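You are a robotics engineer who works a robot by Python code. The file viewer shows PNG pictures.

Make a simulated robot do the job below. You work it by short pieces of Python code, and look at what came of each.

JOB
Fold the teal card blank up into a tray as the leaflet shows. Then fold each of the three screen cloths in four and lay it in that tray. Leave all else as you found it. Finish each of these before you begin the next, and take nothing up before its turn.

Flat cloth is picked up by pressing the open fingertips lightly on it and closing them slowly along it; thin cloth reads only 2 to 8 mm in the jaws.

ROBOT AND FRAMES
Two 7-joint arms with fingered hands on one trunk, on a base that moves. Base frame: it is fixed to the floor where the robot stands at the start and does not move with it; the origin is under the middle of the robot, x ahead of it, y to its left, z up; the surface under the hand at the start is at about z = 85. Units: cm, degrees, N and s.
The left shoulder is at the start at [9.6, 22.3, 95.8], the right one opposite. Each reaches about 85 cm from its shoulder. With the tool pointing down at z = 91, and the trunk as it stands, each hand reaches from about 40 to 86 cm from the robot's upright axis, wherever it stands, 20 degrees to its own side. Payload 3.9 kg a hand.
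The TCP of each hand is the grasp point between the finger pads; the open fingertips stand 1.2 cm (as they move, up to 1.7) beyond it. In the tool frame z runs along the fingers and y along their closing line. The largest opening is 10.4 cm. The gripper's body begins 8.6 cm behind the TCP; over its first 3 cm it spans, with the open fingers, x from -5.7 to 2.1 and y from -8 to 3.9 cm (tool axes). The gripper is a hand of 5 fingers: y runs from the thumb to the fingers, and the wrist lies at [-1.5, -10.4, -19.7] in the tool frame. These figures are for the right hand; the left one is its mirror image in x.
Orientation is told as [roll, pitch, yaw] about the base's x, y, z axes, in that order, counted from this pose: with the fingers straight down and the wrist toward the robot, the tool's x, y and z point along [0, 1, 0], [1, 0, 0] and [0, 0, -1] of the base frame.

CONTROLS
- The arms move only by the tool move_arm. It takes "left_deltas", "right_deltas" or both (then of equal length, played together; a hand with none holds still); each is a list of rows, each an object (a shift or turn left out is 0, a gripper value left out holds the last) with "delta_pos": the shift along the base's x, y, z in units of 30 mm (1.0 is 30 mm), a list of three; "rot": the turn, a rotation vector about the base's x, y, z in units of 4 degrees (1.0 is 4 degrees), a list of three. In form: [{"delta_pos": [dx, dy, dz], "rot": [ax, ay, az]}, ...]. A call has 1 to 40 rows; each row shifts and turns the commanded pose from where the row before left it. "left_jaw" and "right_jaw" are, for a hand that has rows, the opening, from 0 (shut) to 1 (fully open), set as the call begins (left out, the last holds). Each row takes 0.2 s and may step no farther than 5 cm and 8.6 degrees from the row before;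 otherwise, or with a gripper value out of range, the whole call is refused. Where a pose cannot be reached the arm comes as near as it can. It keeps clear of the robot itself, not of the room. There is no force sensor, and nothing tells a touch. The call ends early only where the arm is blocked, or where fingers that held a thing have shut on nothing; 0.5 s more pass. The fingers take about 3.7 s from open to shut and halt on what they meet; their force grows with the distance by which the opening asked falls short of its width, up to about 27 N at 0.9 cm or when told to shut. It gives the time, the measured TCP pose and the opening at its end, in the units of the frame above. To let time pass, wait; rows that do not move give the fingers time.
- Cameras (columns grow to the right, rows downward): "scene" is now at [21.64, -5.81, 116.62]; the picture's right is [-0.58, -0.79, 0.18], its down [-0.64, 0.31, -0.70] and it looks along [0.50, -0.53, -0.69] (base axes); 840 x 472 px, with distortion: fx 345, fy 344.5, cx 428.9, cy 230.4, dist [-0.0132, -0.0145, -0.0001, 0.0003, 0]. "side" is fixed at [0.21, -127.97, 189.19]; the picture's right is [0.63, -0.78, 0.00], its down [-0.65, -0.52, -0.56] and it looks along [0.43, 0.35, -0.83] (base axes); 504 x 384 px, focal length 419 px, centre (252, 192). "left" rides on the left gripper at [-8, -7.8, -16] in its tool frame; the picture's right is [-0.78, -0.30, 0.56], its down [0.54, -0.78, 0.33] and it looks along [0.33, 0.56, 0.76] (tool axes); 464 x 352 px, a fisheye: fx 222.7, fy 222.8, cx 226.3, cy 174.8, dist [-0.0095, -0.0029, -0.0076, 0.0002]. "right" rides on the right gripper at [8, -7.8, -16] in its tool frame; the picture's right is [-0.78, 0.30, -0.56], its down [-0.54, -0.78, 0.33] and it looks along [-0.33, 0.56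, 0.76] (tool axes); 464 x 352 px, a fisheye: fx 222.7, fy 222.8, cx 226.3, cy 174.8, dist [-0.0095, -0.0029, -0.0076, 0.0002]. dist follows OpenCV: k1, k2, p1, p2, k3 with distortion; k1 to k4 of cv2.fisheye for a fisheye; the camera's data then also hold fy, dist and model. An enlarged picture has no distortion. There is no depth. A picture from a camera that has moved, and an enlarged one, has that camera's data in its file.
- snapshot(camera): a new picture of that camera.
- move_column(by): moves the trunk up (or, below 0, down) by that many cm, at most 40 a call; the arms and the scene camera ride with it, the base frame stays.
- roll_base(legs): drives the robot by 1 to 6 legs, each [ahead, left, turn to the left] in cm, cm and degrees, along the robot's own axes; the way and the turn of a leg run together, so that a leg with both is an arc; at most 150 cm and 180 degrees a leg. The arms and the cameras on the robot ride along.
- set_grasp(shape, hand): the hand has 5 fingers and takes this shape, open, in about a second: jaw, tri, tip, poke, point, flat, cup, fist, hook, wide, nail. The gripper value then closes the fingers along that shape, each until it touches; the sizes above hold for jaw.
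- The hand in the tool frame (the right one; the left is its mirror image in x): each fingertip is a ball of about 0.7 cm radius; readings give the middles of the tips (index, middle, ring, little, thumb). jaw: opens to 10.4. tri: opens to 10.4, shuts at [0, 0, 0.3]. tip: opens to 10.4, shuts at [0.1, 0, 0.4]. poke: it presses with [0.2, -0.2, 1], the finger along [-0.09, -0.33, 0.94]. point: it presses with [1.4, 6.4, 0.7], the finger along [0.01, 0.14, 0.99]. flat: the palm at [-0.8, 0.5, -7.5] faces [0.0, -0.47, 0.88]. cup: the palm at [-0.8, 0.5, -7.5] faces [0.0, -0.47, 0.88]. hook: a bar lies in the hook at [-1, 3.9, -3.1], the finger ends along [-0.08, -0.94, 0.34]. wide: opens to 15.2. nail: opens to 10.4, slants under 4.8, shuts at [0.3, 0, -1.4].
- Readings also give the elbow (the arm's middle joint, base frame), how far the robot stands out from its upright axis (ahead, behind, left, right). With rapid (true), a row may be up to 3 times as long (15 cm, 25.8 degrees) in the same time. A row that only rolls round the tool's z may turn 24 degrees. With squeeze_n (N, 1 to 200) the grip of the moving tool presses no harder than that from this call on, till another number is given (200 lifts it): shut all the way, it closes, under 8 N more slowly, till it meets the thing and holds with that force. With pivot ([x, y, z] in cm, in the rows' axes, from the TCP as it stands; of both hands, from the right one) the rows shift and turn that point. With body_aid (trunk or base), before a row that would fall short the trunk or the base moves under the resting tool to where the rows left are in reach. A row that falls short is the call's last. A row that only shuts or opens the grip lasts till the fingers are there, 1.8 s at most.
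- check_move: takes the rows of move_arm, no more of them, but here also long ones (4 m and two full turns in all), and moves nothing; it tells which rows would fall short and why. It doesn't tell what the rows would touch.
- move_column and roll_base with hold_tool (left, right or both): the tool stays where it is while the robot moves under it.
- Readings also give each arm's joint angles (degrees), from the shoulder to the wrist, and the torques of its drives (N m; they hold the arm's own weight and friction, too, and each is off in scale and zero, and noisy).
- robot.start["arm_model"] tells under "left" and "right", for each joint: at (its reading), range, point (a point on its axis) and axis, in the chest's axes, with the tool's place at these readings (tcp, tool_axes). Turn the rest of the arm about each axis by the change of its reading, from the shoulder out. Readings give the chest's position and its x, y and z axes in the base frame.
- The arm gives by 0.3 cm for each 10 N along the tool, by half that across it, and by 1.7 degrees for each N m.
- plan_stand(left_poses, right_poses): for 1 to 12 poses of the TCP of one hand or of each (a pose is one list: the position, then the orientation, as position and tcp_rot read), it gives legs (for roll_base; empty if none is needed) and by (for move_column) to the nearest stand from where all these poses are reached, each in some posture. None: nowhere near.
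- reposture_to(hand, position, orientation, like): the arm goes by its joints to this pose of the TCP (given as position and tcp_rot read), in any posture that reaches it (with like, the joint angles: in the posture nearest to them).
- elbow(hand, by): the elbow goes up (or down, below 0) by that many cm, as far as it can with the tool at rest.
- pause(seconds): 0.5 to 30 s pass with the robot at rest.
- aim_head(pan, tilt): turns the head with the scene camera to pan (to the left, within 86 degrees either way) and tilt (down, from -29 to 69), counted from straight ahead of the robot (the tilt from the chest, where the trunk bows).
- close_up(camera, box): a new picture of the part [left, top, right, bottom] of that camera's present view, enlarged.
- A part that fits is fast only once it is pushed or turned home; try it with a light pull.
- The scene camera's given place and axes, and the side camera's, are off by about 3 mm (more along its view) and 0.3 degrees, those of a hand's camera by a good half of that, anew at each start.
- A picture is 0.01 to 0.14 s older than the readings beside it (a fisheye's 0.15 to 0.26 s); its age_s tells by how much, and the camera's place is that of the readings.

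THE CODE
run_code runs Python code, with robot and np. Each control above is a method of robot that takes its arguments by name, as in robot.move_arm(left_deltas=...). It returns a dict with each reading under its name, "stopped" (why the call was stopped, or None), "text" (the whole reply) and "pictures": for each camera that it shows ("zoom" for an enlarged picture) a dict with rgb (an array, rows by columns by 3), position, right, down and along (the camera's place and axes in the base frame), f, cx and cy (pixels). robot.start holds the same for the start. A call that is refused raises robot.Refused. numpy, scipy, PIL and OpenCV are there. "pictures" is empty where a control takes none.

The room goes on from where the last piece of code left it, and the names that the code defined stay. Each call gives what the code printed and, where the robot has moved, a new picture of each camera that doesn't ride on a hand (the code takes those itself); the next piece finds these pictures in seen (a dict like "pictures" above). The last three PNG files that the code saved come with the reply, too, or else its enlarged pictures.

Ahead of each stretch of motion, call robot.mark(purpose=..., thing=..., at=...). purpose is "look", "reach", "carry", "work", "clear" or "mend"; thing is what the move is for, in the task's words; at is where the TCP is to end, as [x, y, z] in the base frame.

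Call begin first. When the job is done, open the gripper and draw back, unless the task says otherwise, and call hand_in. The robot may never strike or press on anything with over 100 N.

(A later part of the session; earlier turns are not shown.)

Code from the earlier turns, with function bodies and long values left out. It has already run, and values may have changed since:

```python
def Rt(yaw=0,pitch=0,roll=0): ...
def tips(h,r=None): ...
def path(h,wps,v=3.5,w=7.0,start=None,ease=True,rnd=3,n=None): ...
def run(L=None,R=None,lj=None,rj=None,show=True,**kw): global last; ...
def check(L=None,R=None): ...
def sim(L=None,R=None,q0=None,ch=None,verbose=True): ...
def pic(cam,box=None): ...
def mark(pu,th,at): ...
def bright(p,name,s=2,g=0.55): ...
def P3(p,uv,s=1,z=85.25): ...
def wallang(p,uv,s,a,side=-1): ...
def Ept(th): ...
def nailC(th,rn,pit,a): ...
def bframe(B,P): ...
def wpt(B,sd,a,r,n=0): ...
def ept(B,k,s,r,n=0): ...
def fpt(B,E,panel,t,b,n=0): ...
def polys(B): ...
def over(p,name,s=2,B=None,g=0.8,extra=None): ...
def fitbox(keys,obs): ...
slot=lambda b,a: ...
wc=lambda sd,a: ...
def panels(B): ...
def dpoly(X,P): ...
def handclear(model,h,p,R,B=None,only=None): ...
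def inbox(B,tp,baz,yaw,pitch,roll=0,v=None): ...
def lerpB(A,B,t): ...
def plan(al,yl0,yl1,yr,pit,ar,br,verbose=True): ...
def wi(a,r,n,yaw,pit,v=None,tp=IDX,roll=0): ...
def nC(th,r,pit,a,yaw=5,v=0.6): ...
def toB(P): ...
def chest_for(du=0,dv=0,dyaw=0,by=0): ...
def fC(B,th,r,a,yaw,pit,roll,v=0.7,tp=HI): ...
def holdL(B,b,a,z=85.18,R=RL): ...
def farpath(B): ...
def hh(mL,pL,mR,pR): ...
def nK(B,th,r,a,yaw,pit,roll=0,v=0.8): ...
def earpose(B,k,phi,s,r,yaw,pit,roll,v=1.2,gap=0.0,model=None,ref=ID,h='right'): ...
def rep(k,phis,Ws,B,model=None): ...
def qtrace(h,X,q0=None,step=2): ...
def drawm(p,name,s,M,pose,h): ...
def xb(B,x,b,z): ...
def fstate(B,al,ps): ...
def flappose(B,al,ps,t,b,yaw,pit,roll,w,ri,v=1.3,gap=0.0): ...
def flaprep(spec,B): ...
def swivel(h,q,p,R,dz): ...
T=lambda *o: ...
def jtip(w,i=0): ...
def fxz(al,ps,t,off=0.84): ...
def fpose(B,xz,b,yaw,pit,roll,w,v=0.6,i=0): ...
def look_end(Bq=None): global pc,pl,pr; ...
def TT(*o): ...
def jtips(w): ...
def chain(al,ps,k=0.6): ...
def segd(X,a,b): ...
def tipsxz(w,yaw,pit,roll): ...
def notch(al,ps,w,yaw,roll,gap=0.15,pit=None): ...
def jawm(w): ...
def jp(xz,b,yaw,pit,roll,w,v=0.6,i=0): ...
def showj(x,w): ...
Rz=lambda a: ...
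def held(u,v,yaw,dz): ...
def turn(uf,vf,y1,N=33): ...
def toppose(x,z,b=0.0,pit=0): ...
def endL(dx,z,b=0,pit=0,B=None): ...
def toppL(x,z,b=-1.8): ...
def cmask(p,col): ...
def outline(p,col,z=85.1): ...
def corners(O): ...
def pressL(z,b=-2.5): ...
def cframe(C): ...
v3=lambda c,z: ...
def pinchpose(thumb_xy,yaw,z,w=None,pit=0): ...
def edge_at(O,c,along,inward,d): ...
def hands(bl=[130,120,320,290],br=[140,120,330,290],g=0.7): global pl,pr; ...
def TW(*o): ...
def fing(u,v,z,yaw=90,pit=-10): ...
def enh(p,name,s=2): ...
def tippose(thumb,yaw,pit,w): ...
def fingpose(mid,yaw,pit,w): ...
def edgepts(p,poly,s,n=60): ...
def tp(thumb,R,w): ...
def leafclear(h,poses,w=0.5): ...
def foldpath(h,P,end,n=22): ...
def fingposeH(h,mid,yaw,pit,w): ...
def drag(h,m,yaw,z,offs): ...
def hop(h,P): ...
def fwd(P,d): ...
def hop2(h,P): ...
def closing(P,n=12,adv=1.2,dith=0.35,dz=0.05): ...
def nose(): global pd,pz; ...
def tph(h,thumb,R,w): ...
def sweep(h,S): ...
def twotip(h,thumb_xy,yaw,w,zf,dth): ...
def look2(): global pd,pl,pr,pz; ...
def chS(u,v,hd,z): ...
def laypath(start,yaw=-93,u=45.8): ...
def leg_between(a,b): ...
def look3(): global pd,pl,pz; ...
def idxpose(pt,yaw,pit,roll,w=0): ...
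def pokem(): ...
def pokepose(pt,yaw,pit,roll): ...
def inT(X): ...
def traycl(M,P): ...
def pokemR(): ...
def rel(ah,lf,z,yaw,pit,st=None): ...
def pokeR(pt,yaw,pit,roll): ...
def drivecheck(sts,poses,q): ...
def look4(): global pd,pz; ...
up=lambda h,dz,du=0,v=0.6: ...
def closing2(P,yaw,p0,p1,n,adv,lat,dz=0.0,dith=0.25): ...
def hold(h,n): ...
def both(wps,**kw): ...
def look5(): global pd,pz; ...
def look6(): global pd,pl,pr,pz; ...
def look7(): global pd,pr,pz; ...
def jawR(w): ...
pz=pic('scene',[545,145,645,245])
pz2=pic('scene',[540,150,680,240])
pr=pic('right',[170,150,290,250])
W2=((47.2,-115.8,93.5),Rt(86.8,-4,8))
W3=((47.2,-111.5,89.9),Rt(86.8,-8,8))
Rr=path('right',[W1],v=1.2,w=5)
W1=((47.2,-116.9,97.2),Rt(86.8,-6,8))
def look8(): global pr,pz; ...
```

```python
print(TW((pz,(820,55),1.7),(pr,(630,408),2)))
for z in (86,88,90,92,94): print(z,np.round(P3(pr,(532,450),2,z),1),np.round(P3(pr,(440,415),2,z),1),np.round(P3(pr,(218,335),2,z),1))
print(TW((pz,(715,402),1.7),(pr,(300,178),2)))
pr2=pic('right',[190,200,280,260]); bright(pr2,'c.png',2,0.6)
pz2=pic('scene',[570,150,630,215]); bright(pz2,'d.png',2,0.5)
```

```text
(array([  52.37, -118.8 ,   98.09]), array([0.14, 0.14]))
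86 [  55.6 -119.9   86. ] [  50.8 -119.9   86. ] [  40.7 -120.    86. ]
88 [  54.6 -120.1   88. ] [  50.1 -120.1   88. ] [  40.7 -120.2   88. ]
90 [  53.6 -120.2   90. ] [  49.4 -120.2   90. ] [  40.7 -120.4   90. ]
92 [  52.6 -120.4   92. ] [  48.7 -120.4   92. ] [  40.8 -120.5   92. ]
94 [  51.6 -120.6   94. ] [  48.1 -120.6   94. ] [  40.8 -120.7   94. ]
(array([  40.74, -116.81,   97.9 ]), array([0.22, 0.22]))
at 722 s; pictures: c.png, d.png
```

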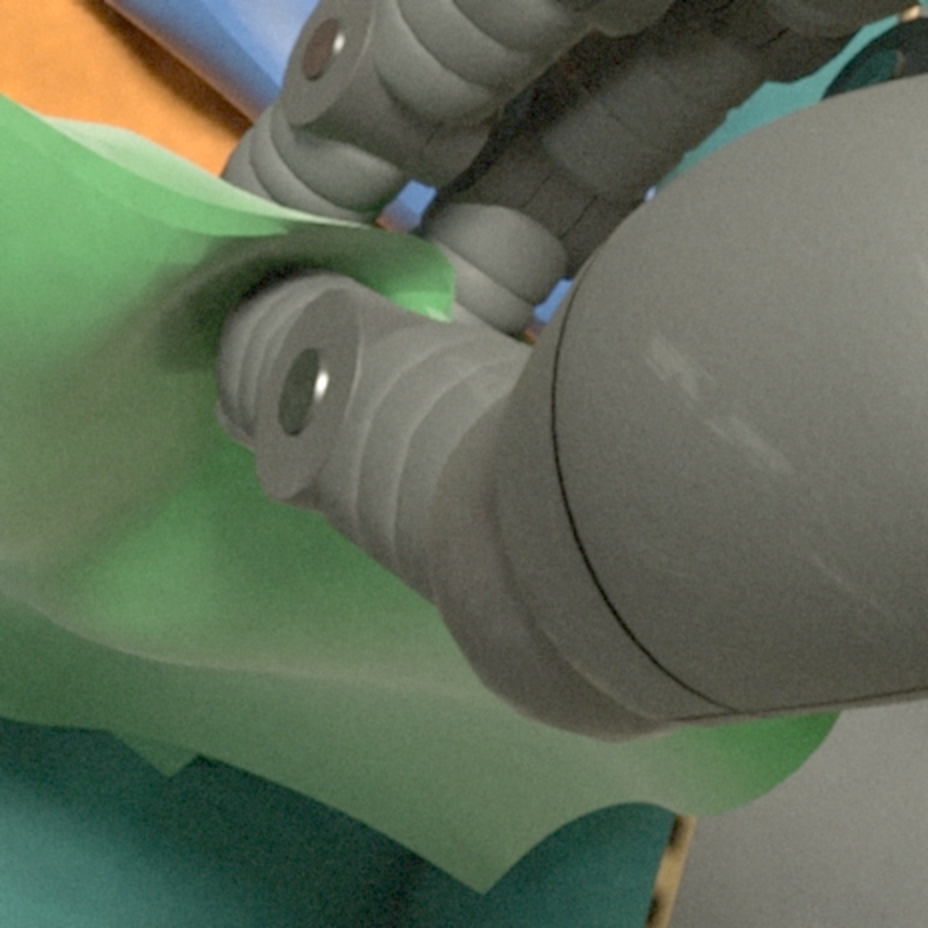

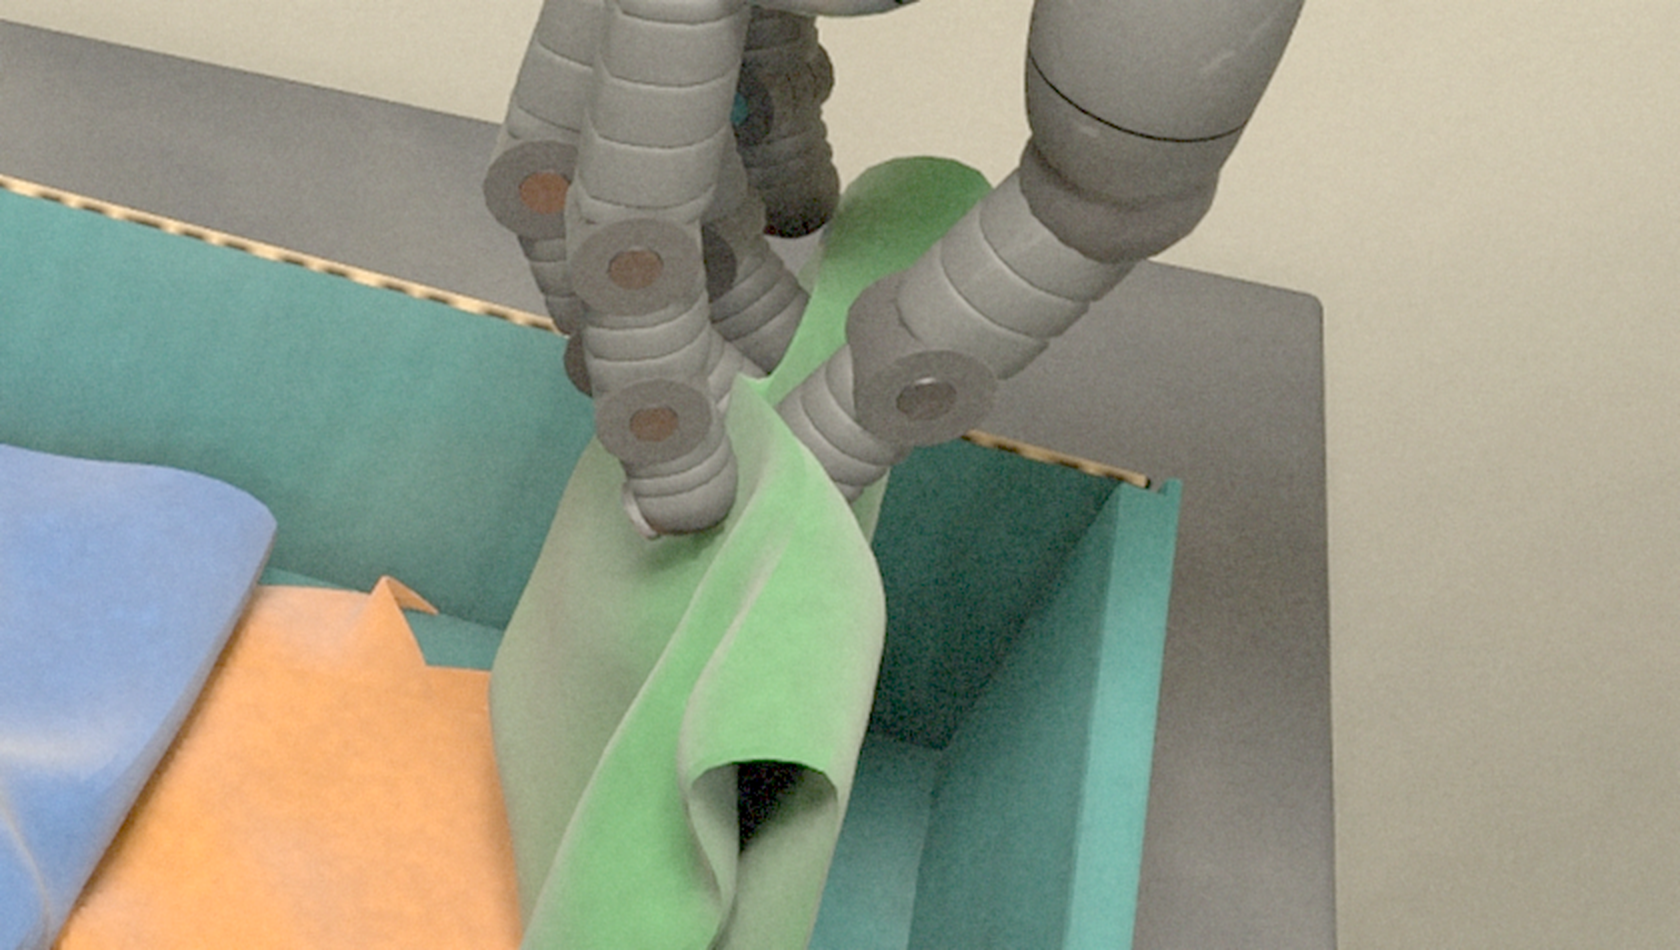

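```python
Rr=path('right',[((47.1,-115.5,96.6),Rt(86.8,-6,8)),((47.0,-114.4,93.6),Rt(86.8,-6,8))],v=0.9,w=5)
run(R=Rr)
look8()
```

```text
t 723.5 chest [ -17.48 -104.24  125.6 ]
  left [ 22.81 -67.81 120.36] err [ 0.02 -0.02  0.02] [ 0.1  -0.01  0.03] w 2.69 elb [-16.34 -49.45 126.6 ] q [ 91  66 -68 120  75 -64  32] tq [14.42  0.44  9.24  0.55]
  right [  46.98 -114.37   93.6 ] err [-0.02  0.03  0.  ] [ 0.   -0.   -0.04] w 0.0 elb [  22.34 -134.17  114.2 ] q [ 62  38 -52  52  91 -83 -60] tq [16.66  3.21  4.62  2.84]
at 724 s; pictures: scene, side, a.png, b.png
```

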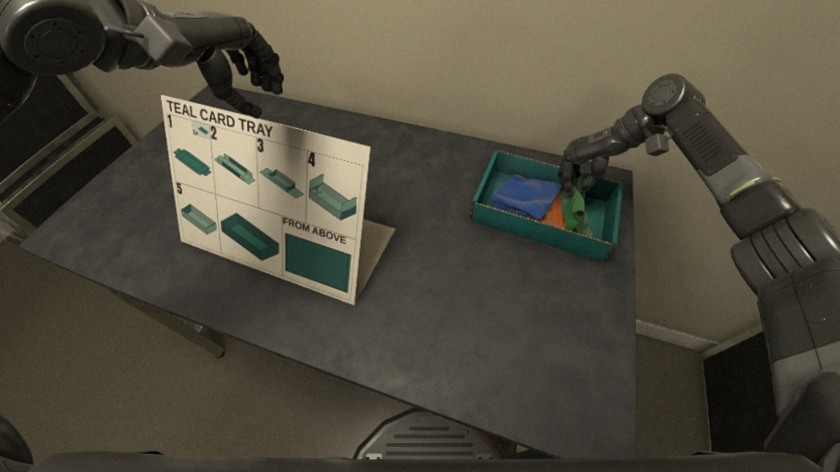

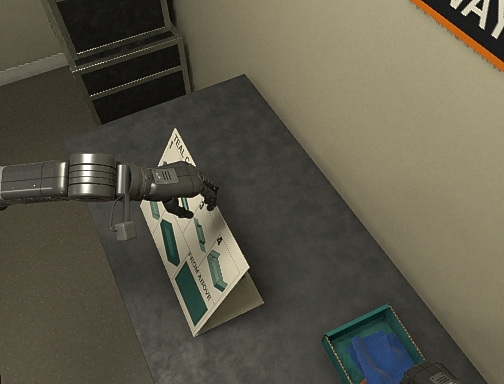

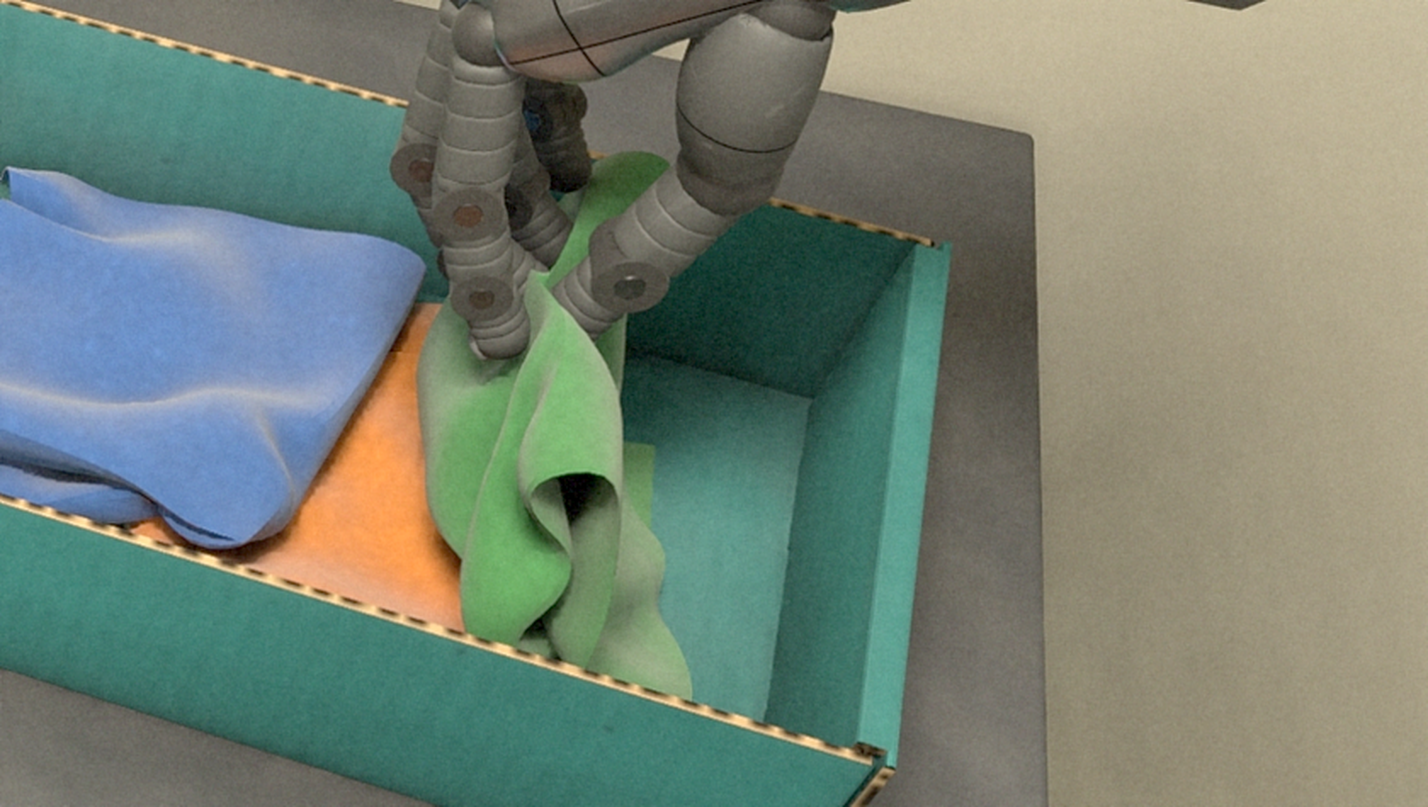

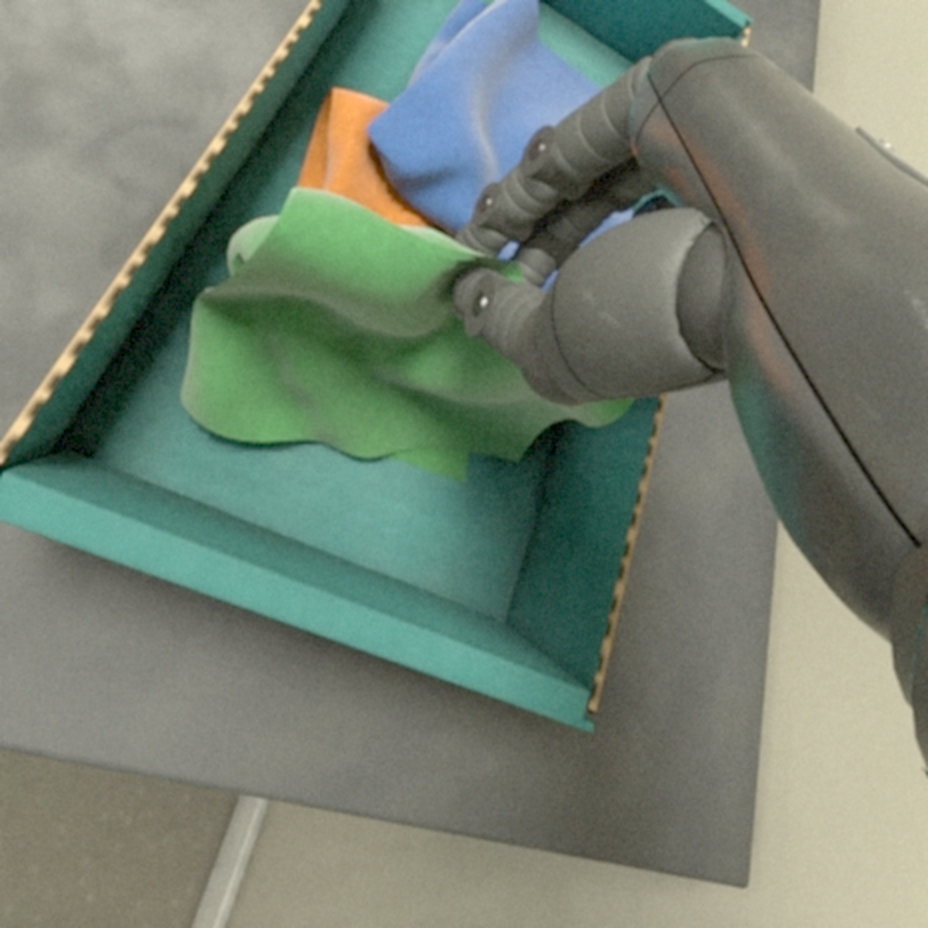

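```python
print(TW((pz,(655,445),1.7),(pr,(464,482),2)))
for z in (85.4,86,87,88): print(z,np.round(P3(pr,(518,461),2,z),1),np.round(P3(pr,(464,482),2,z),1),np.round(P3(pr,(195,420),2,z),1))
pr2=pic('right',[200,200,280,260]); bright(pr2,'c.png',2,0.6)
```

```text
(array([  51.41, -119.64,   85.35]), array([0.02, 0.02]))
85.4 [  53.4 -118.3   85.4] [  51.4 -119.7   85.4] [  41.2 -120.6   85.4]
86 [  53.1 -118.3   86. ] [  51.1 -119.7   86. ] [  41.1 -120.6   86. ]
87 [  52.6 -118.4   87. ] [  50.7 -119.7   87. ] [  41.1 -120.6   87. ]
88 [  52.1 -118.4   88. ] [  50.3 -119.7   88. ] [  41.1 -120.6   88. ]
at 724 s; pictures: c.png
```

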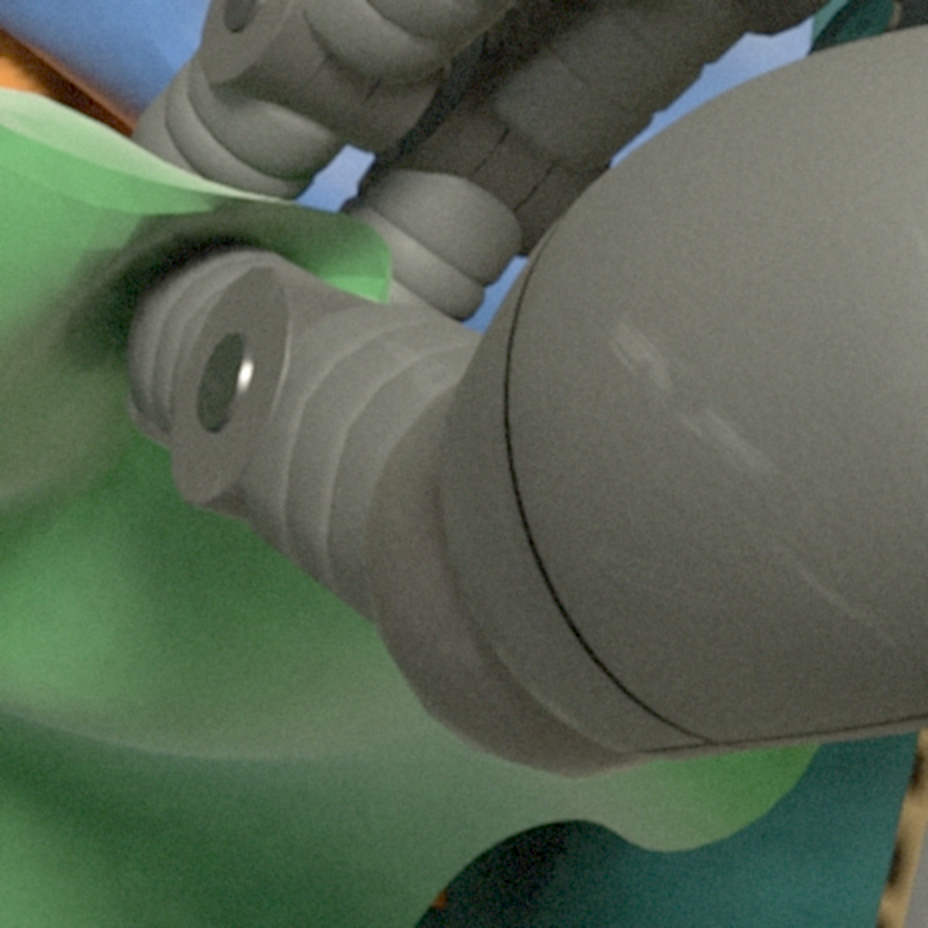

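```python
Rr=path('right',[((47.0,-112.2,92.0),Rt(86.8,-10,8)),((47.1,-110.0,90.9),Rt(86.8,-20,8))],v=0.9,w=4)
print(traycl(jawm(3),Rr[-1])); sim(R=Rr)
run(R=Rr)
def look8():
    global pz,pr
    pz=pic('scene',[520,160,620,250]); bright(pz,'a.png',1.7,0.7)
    pr=pic('right',[90,130,330,352]); bright(pr,'b.png',2,0.6)
look8()
```

```text
{'left': (7.8, 'midP'), 'far': (3.0, 'litD'), 'near': (7.7, 'idxT'), 'right': (9.8, 'th'), 'low': [(3.7, 'midT'), (3.8, 'ringT')]}
8 rows {'right -ikerr': (-0.0, 7, ''), 'right elbowbend': (42.2, 7, ''), 'right limit': (31.7, 7, 6), 'right leaflet': (31.3, 7, 'cam'), 'right wall': (12.4, 7, 'wrist'), 'right table': (11.5, 7, 'palm'), 'arms': (33.6, 0, ('upper', 'upper'))}
   right end q [ 68  26 -61  42  81 -83 -54] elbow [  24.17 -127.07  115.06]
t 725.6 chest [ -17.48 -104.18  125.6 ]
  left [ 22.79 -67.78 120.36] err [-0.    0.01  0.02] [0. 0. 0.] w 2.69 elb [-16.34 -49.45 126.6 ] q [ 91  66 -68 120  75 -64  32] tq [14.31  0.69  8.9   0.16]
  right [  46.98 -109.93   90.9 ] err [-0.12  0.07 -0.  ] [-0.1   0.01 -0.04] w 0.0 elb [  24.09 -127.56  114.9 ] q [ 67  26 -60  44  80 -84 -53] tq [18.63  2.28  4.1   2.93]
at 726 s; pictures: scene, side, a.png, b.png
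```

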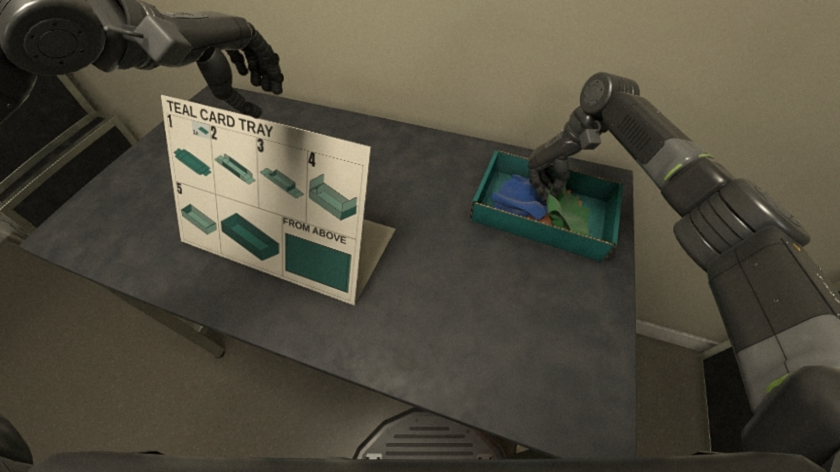

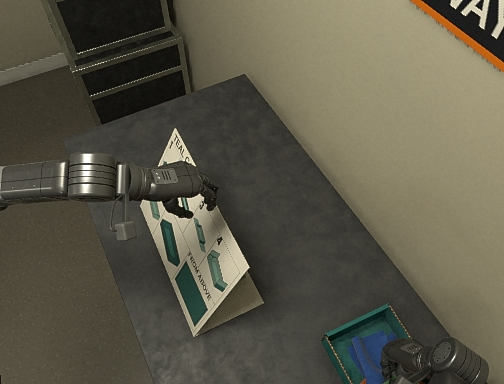

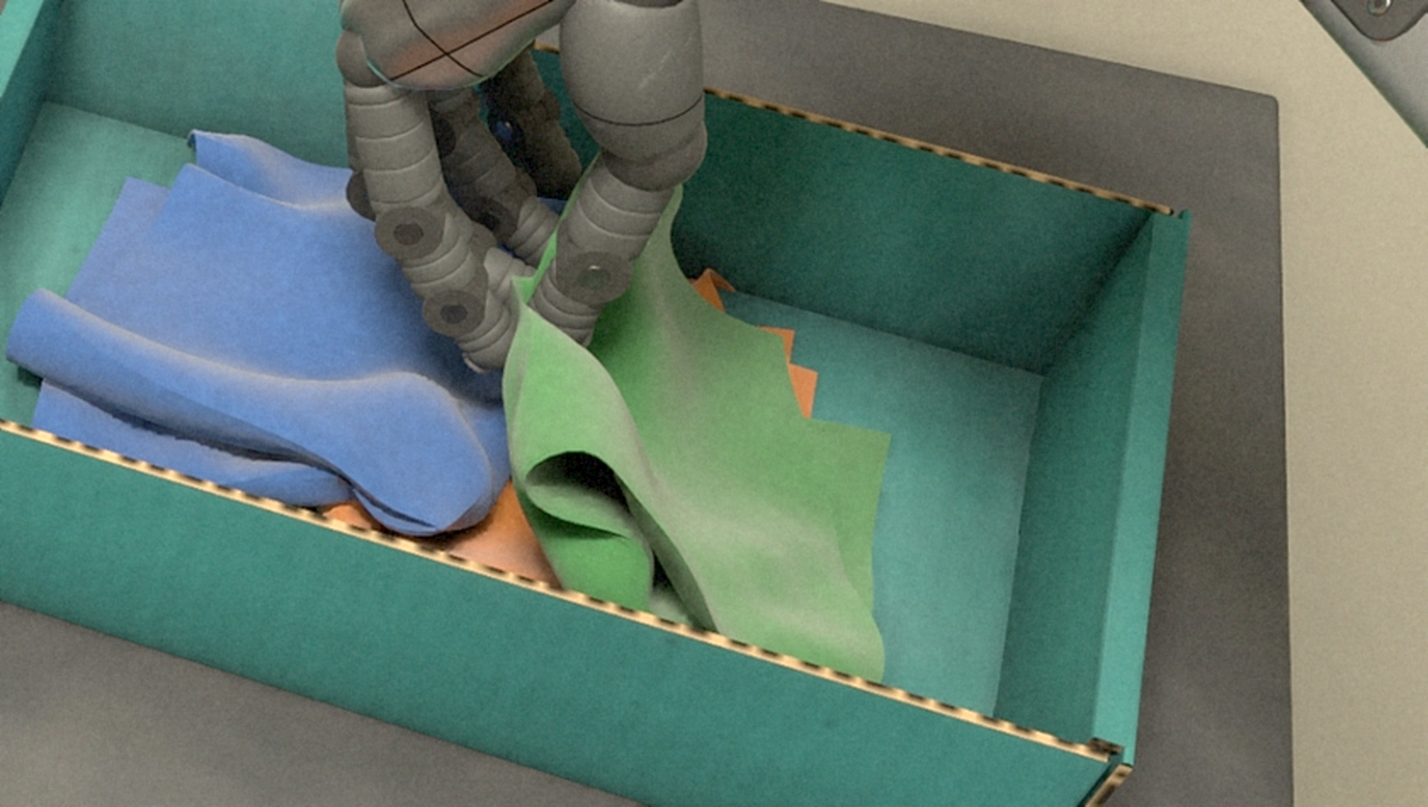

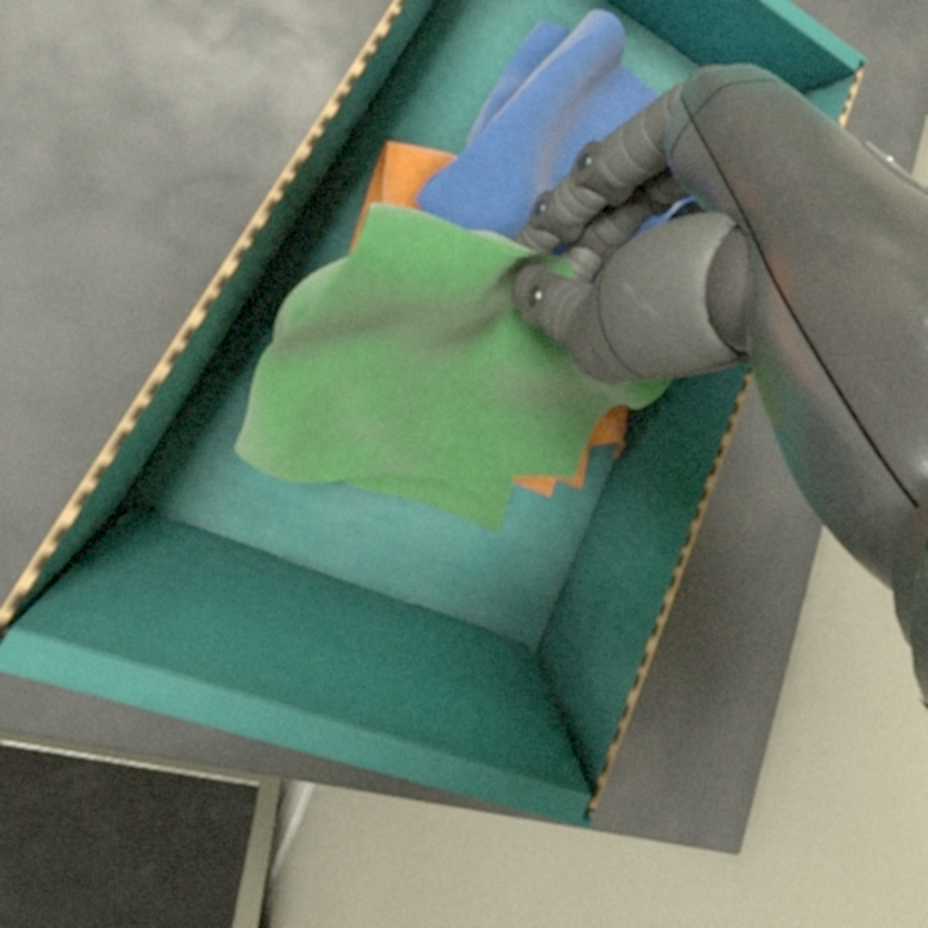

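```python
print(TW((pz,(890,435),1.7),(pr,(500,532),2)))
print(TW((pz,(782,338),1.7),(pr,(575,476),2)))
print(TW((pz,(578,452),1.7),(pr,(372,205),2)))
print(np.round(P3(pr,(236,450),2,86),1),np.round(P3(pr,(285,300),2,87),1))
pr2=pic('right',[130,170,290,290]); bright(pr2,'c.png',2,0.7)
pz2=pic('scene',[545,185,605,240]); bright(pz2,'d.png',2,0.6)
```

```text
(array([  51.24, -119.99,   85.3 ]), array([0.04, 0.04]))
(array([  53.48, -116.98,   85.57]), array([0., 0.]))
(array([  40.71, -110.59,   93.34]), array([0.35, 0.35]))
[  40.3 -119.8   86. ] [  39.4 -114.3   87. ]
at 726 s; pictures: c.png, d.png
```

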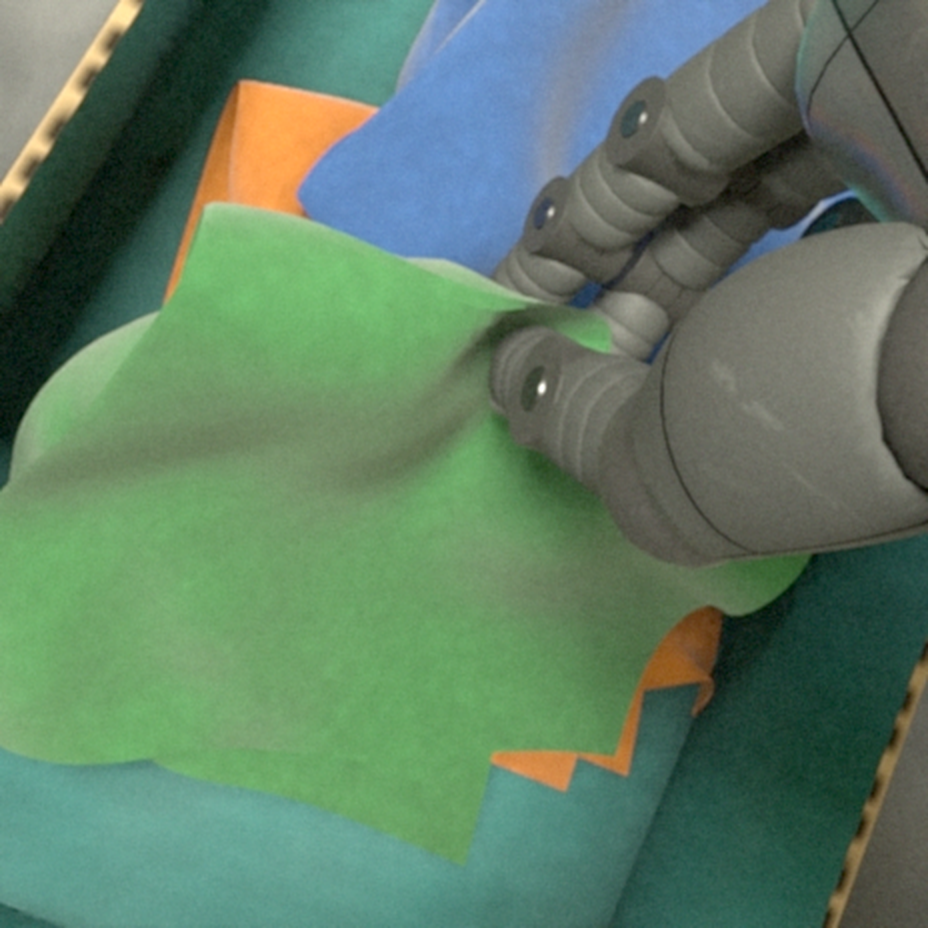

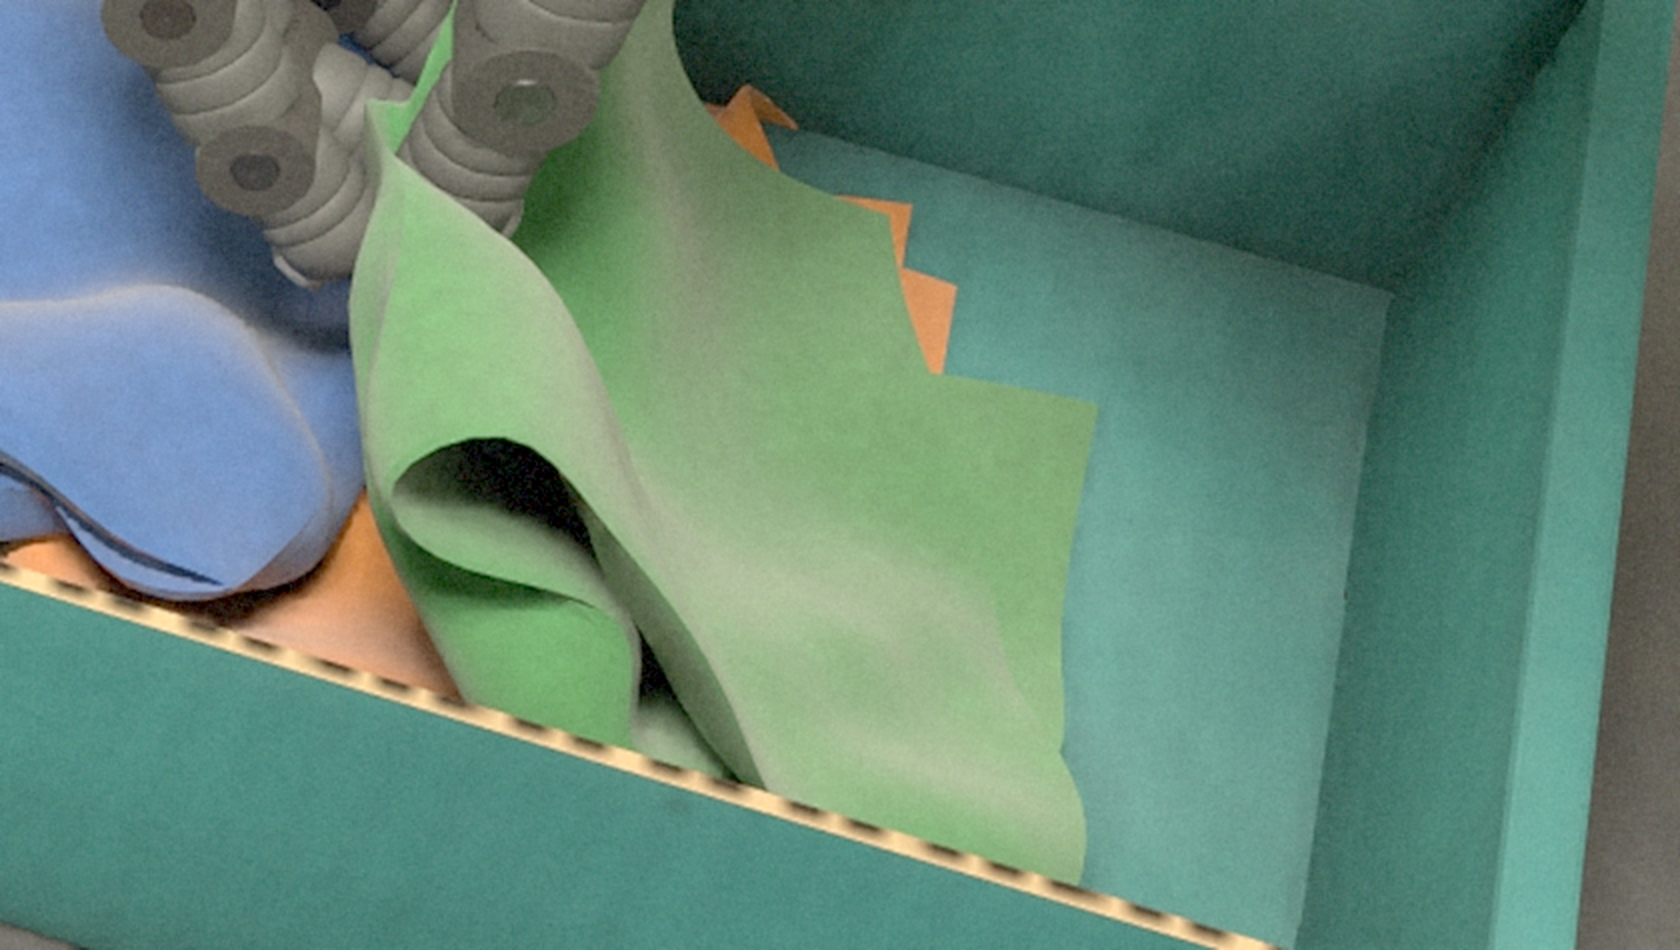

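```python
mark('clear','let go of the green screen cloth',(47.1,-109.5,90.3))
Rr=path('right',[((47.1,-109.5,90.3),Rt(86.8,-20,7))],v=0.5,w=3,rnd=2)
print(traycl(jawm(3),Rr[-1]))
run(R=Rr,show=False)
run(R=hold('right',4),rj=3.0/10.4)
look8()
```

```text
{'left': (7.3, 'midP'), 'far': (3.0, 'litD'), 'near': (7.6, 'idxT'), 'right': (10.2, 'th'), 'low': [(3.1, 'midT'), (3.3, 'ringT')]}
t 728.3 chest [ -17.48 -104.18  125.6 ]
  left [ 22.8  -67.78 120.35] err [0.01 0.01 0.01] [0. 0. 0.] w 2.69 elb [-16.34 -49.45 126.6 ] q [ 91  66 -68 120  75 -64  32] tq [14.39  0.42  8.99  0.77]
  right [  47.03 -109.39   90.34] err [-0.07  0.11  0.04] [0.2  0.08 0.03] w 3.13 elb [  23.97 -127.28  114.5 ] q [ 67  26 -60  44  80 -82 -53] tq [18.57  1.99  3.88  2.7 ]
at 728 s; pictures: scene, side, a.png, b.png
```

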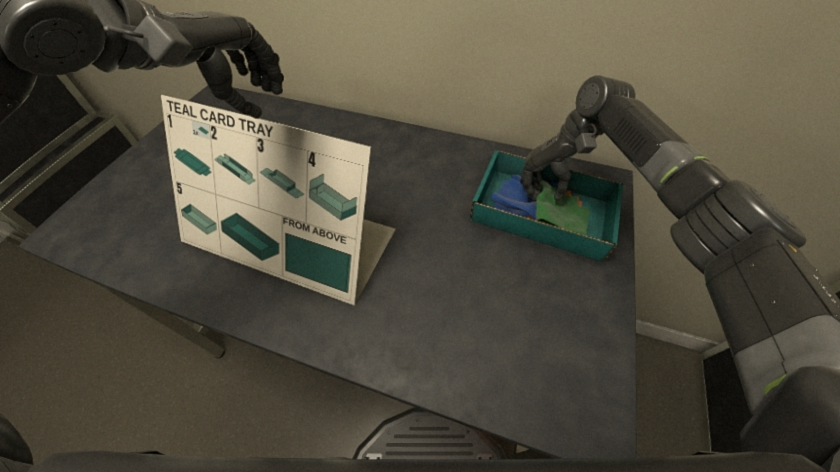

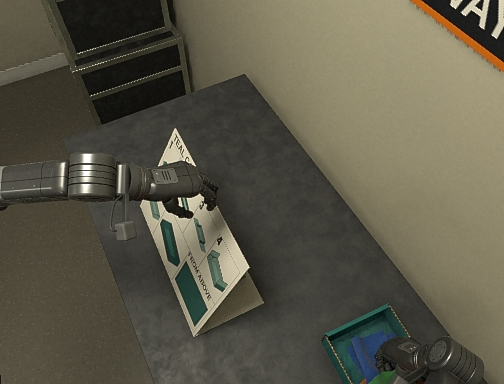

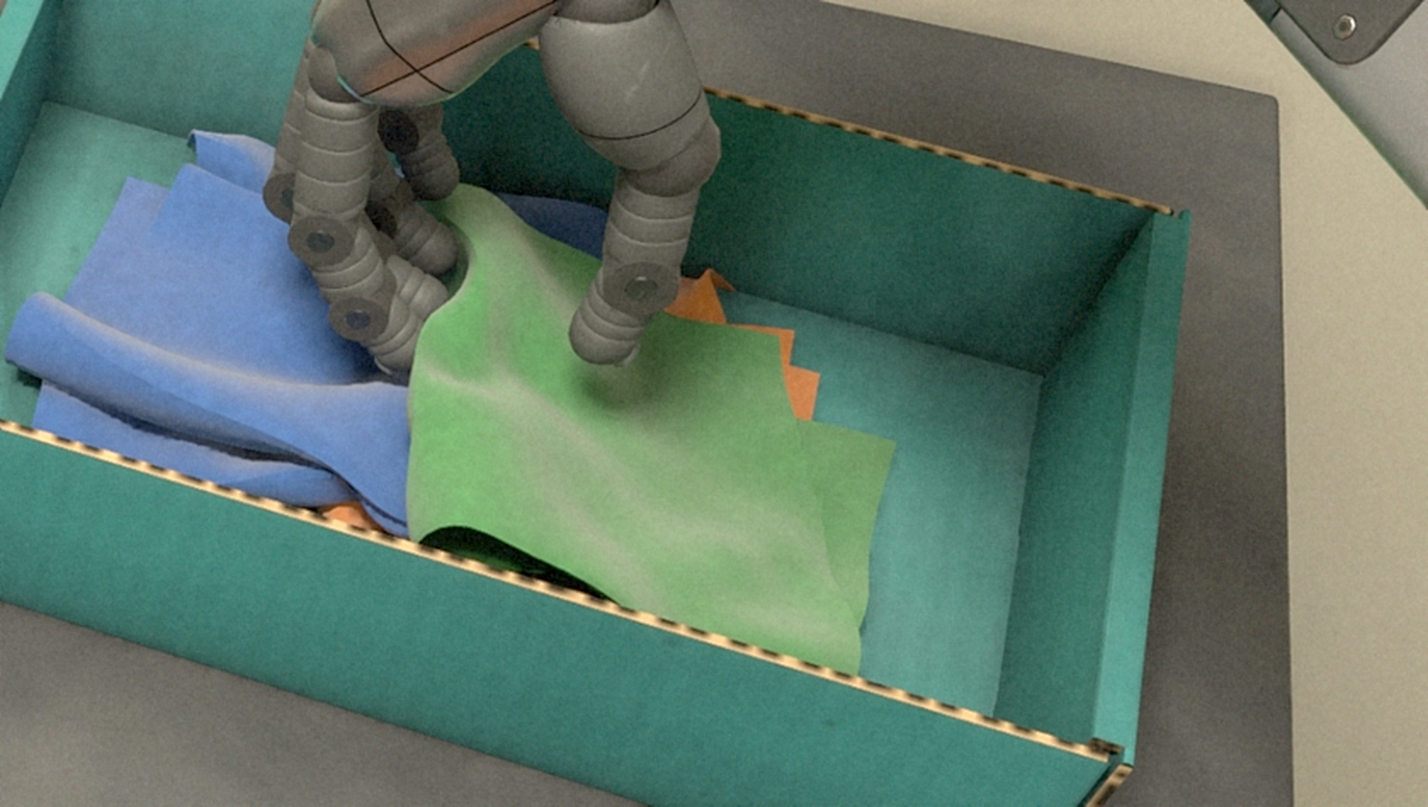

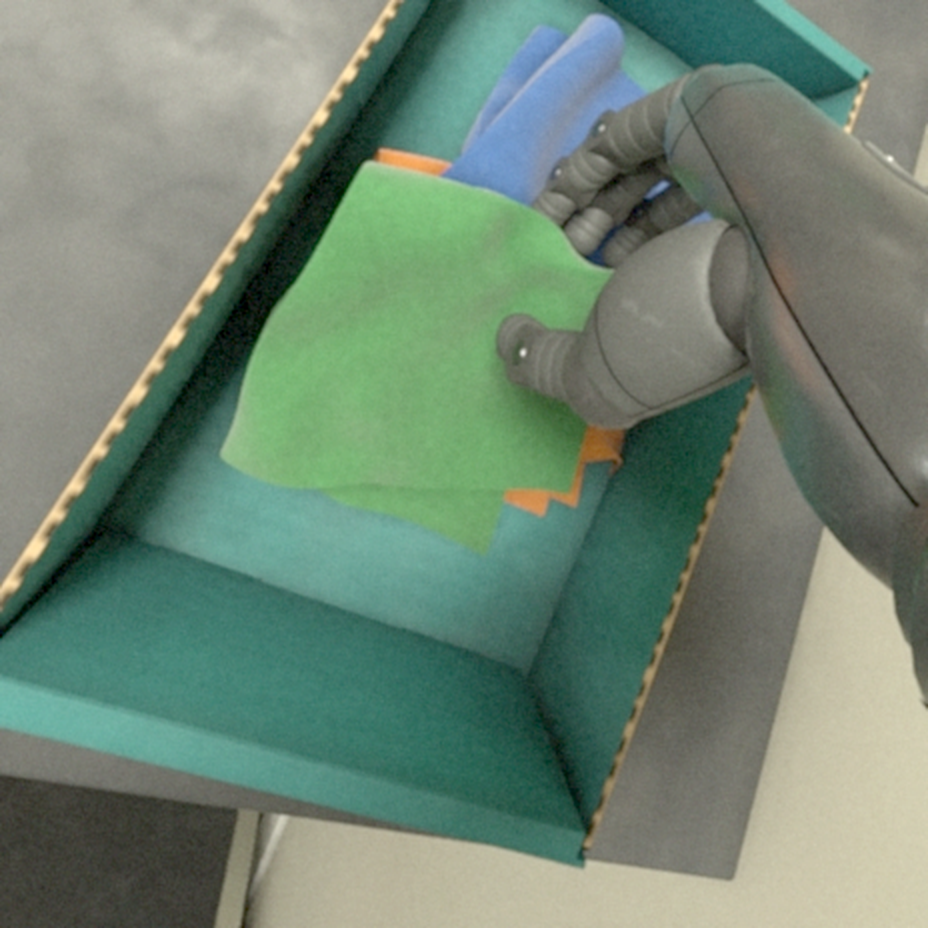

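```python
E1=((47.1,-106.6,91.0),Rt(86.8,-14,6),0.9); E2=((46.8,-105.5,94.0),Rt(84,-14,4),1.6); E3=((46,-108,104),Rt(70,-14,0),3.0)
Rr=path('right',[E1,E2,E3],w=5)
for P_ in Rr[:8]: print(traycl(jawm(3.1),P_))
sim(R=Rr)
mark('clear','draw back from the green screen cloth',E3[0])
run(R=Rr)
pz=pic('scene',[470,135,630,265]); bright(pz,'a.png',2,0.7)
pr=pic('right',[110,130,330,352]); bright(pr,'b.png',2,0.6)
```

```text
{'left': (7.0, 'midP'), 'far': (3.0, 'litD'), 'near': (7.6, 'idxT'), 'right': (10.4, 'th'), 'low': [(3.2, 'midT'), (3.4, 'ringT')]}
{'left': (6.5, 'midP'), 'far': (3.1, 'litD'), 'near': (7.6, 'idxT'), 'right': (10.9, 'th'), 'low': [(3.4, 'midT'), (3.5, 'ringT')]}
{'left': (5.7, 'midP'), 'far': (3.3, 'litD'), 'near': (7.5, 'idxT'), 'right': (11.7, 'th'), 'low': [(3.7, 'midT'), (3.8, 'ringT')]}
{'left': (5.1, 'midP'), 'far': (3.5, 'litD'), 'near': (7.5, 'idxT'), 'right': (12.5, 'th'), 'low': [(4.2, 'midT'), (4.3, 'idxT')]}
{'left': (4.9, 'midP'), 'far': (3.8, 'litT'), 'near': (7.4, 'idxT'), 'right': (13.3, 'th'), 'low': [(5.1, 'midT'), (5.2, 'idxT')]}
{'left': (5.5, 'midD'), 'far': (4.6, 'litT'), 'near': (7.4, 'idxT'), 'right': (14.0, 'th'), 'low': [(6.6, 'midT'), (6.8, 'idxT')]}
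{'left': (6.8, 'midD'), 'far': (6.0, 'litT'), 'near': (7.9, 'idxT'), 'right': (14.5, 'th'), 'low': [(8.8, 'midT'), (8.9, 'idxT')]}
{'left': (9.0, 'idxD'), 'far': (8.1, 'ringT'), 'near': (9.2, 'idxT'), 'right': (15.0, 'th'), 'low': [(11.5, 'midT'), (11.5, 'idxT')]}
11 rows {'right -ikerr': (-0.0, 10, ''), 'right elbowbend': (43.1, 0, ''), 'right limit': (30.2, 10, 6), 'right leaflet': (28.3, 6, 'cam'), 'right wall': (12.7, 0, 'wrist'), 'right table': (11.1, 0, 'palm'), 'arms': (33.6, 0, ('upper', 'upper'))}
   right end q [ 71  38 -56  72  78 -85 -23] elbow [  23.8  -133.25  118.1 ]
t 730.9 chest [ -17.5  -104.2   125.55]
  left [ 22.81 -67.79 120.36] err [ 0.01 -0.01  0.02] [0. 0. 0.] w 2.69 elb [-16.34 -49.45 126.6 ] q [ 91  66 -68 120  75 -64  32] tq [14.52  0.08  8.86 -0.08]
  right [  45.92 -107.91  104.04] err [-0.08  0.09  0.04] [-0.09  0.03 -0.14] w 3.13 elb [  23.86 -133.41  118.1 ] q [ 72  37 -56  73  78 -85 -22] tq [16.87  2.08  5.81  2.29]
at 731 s; pictures: scene, side, a.png, b.png
```

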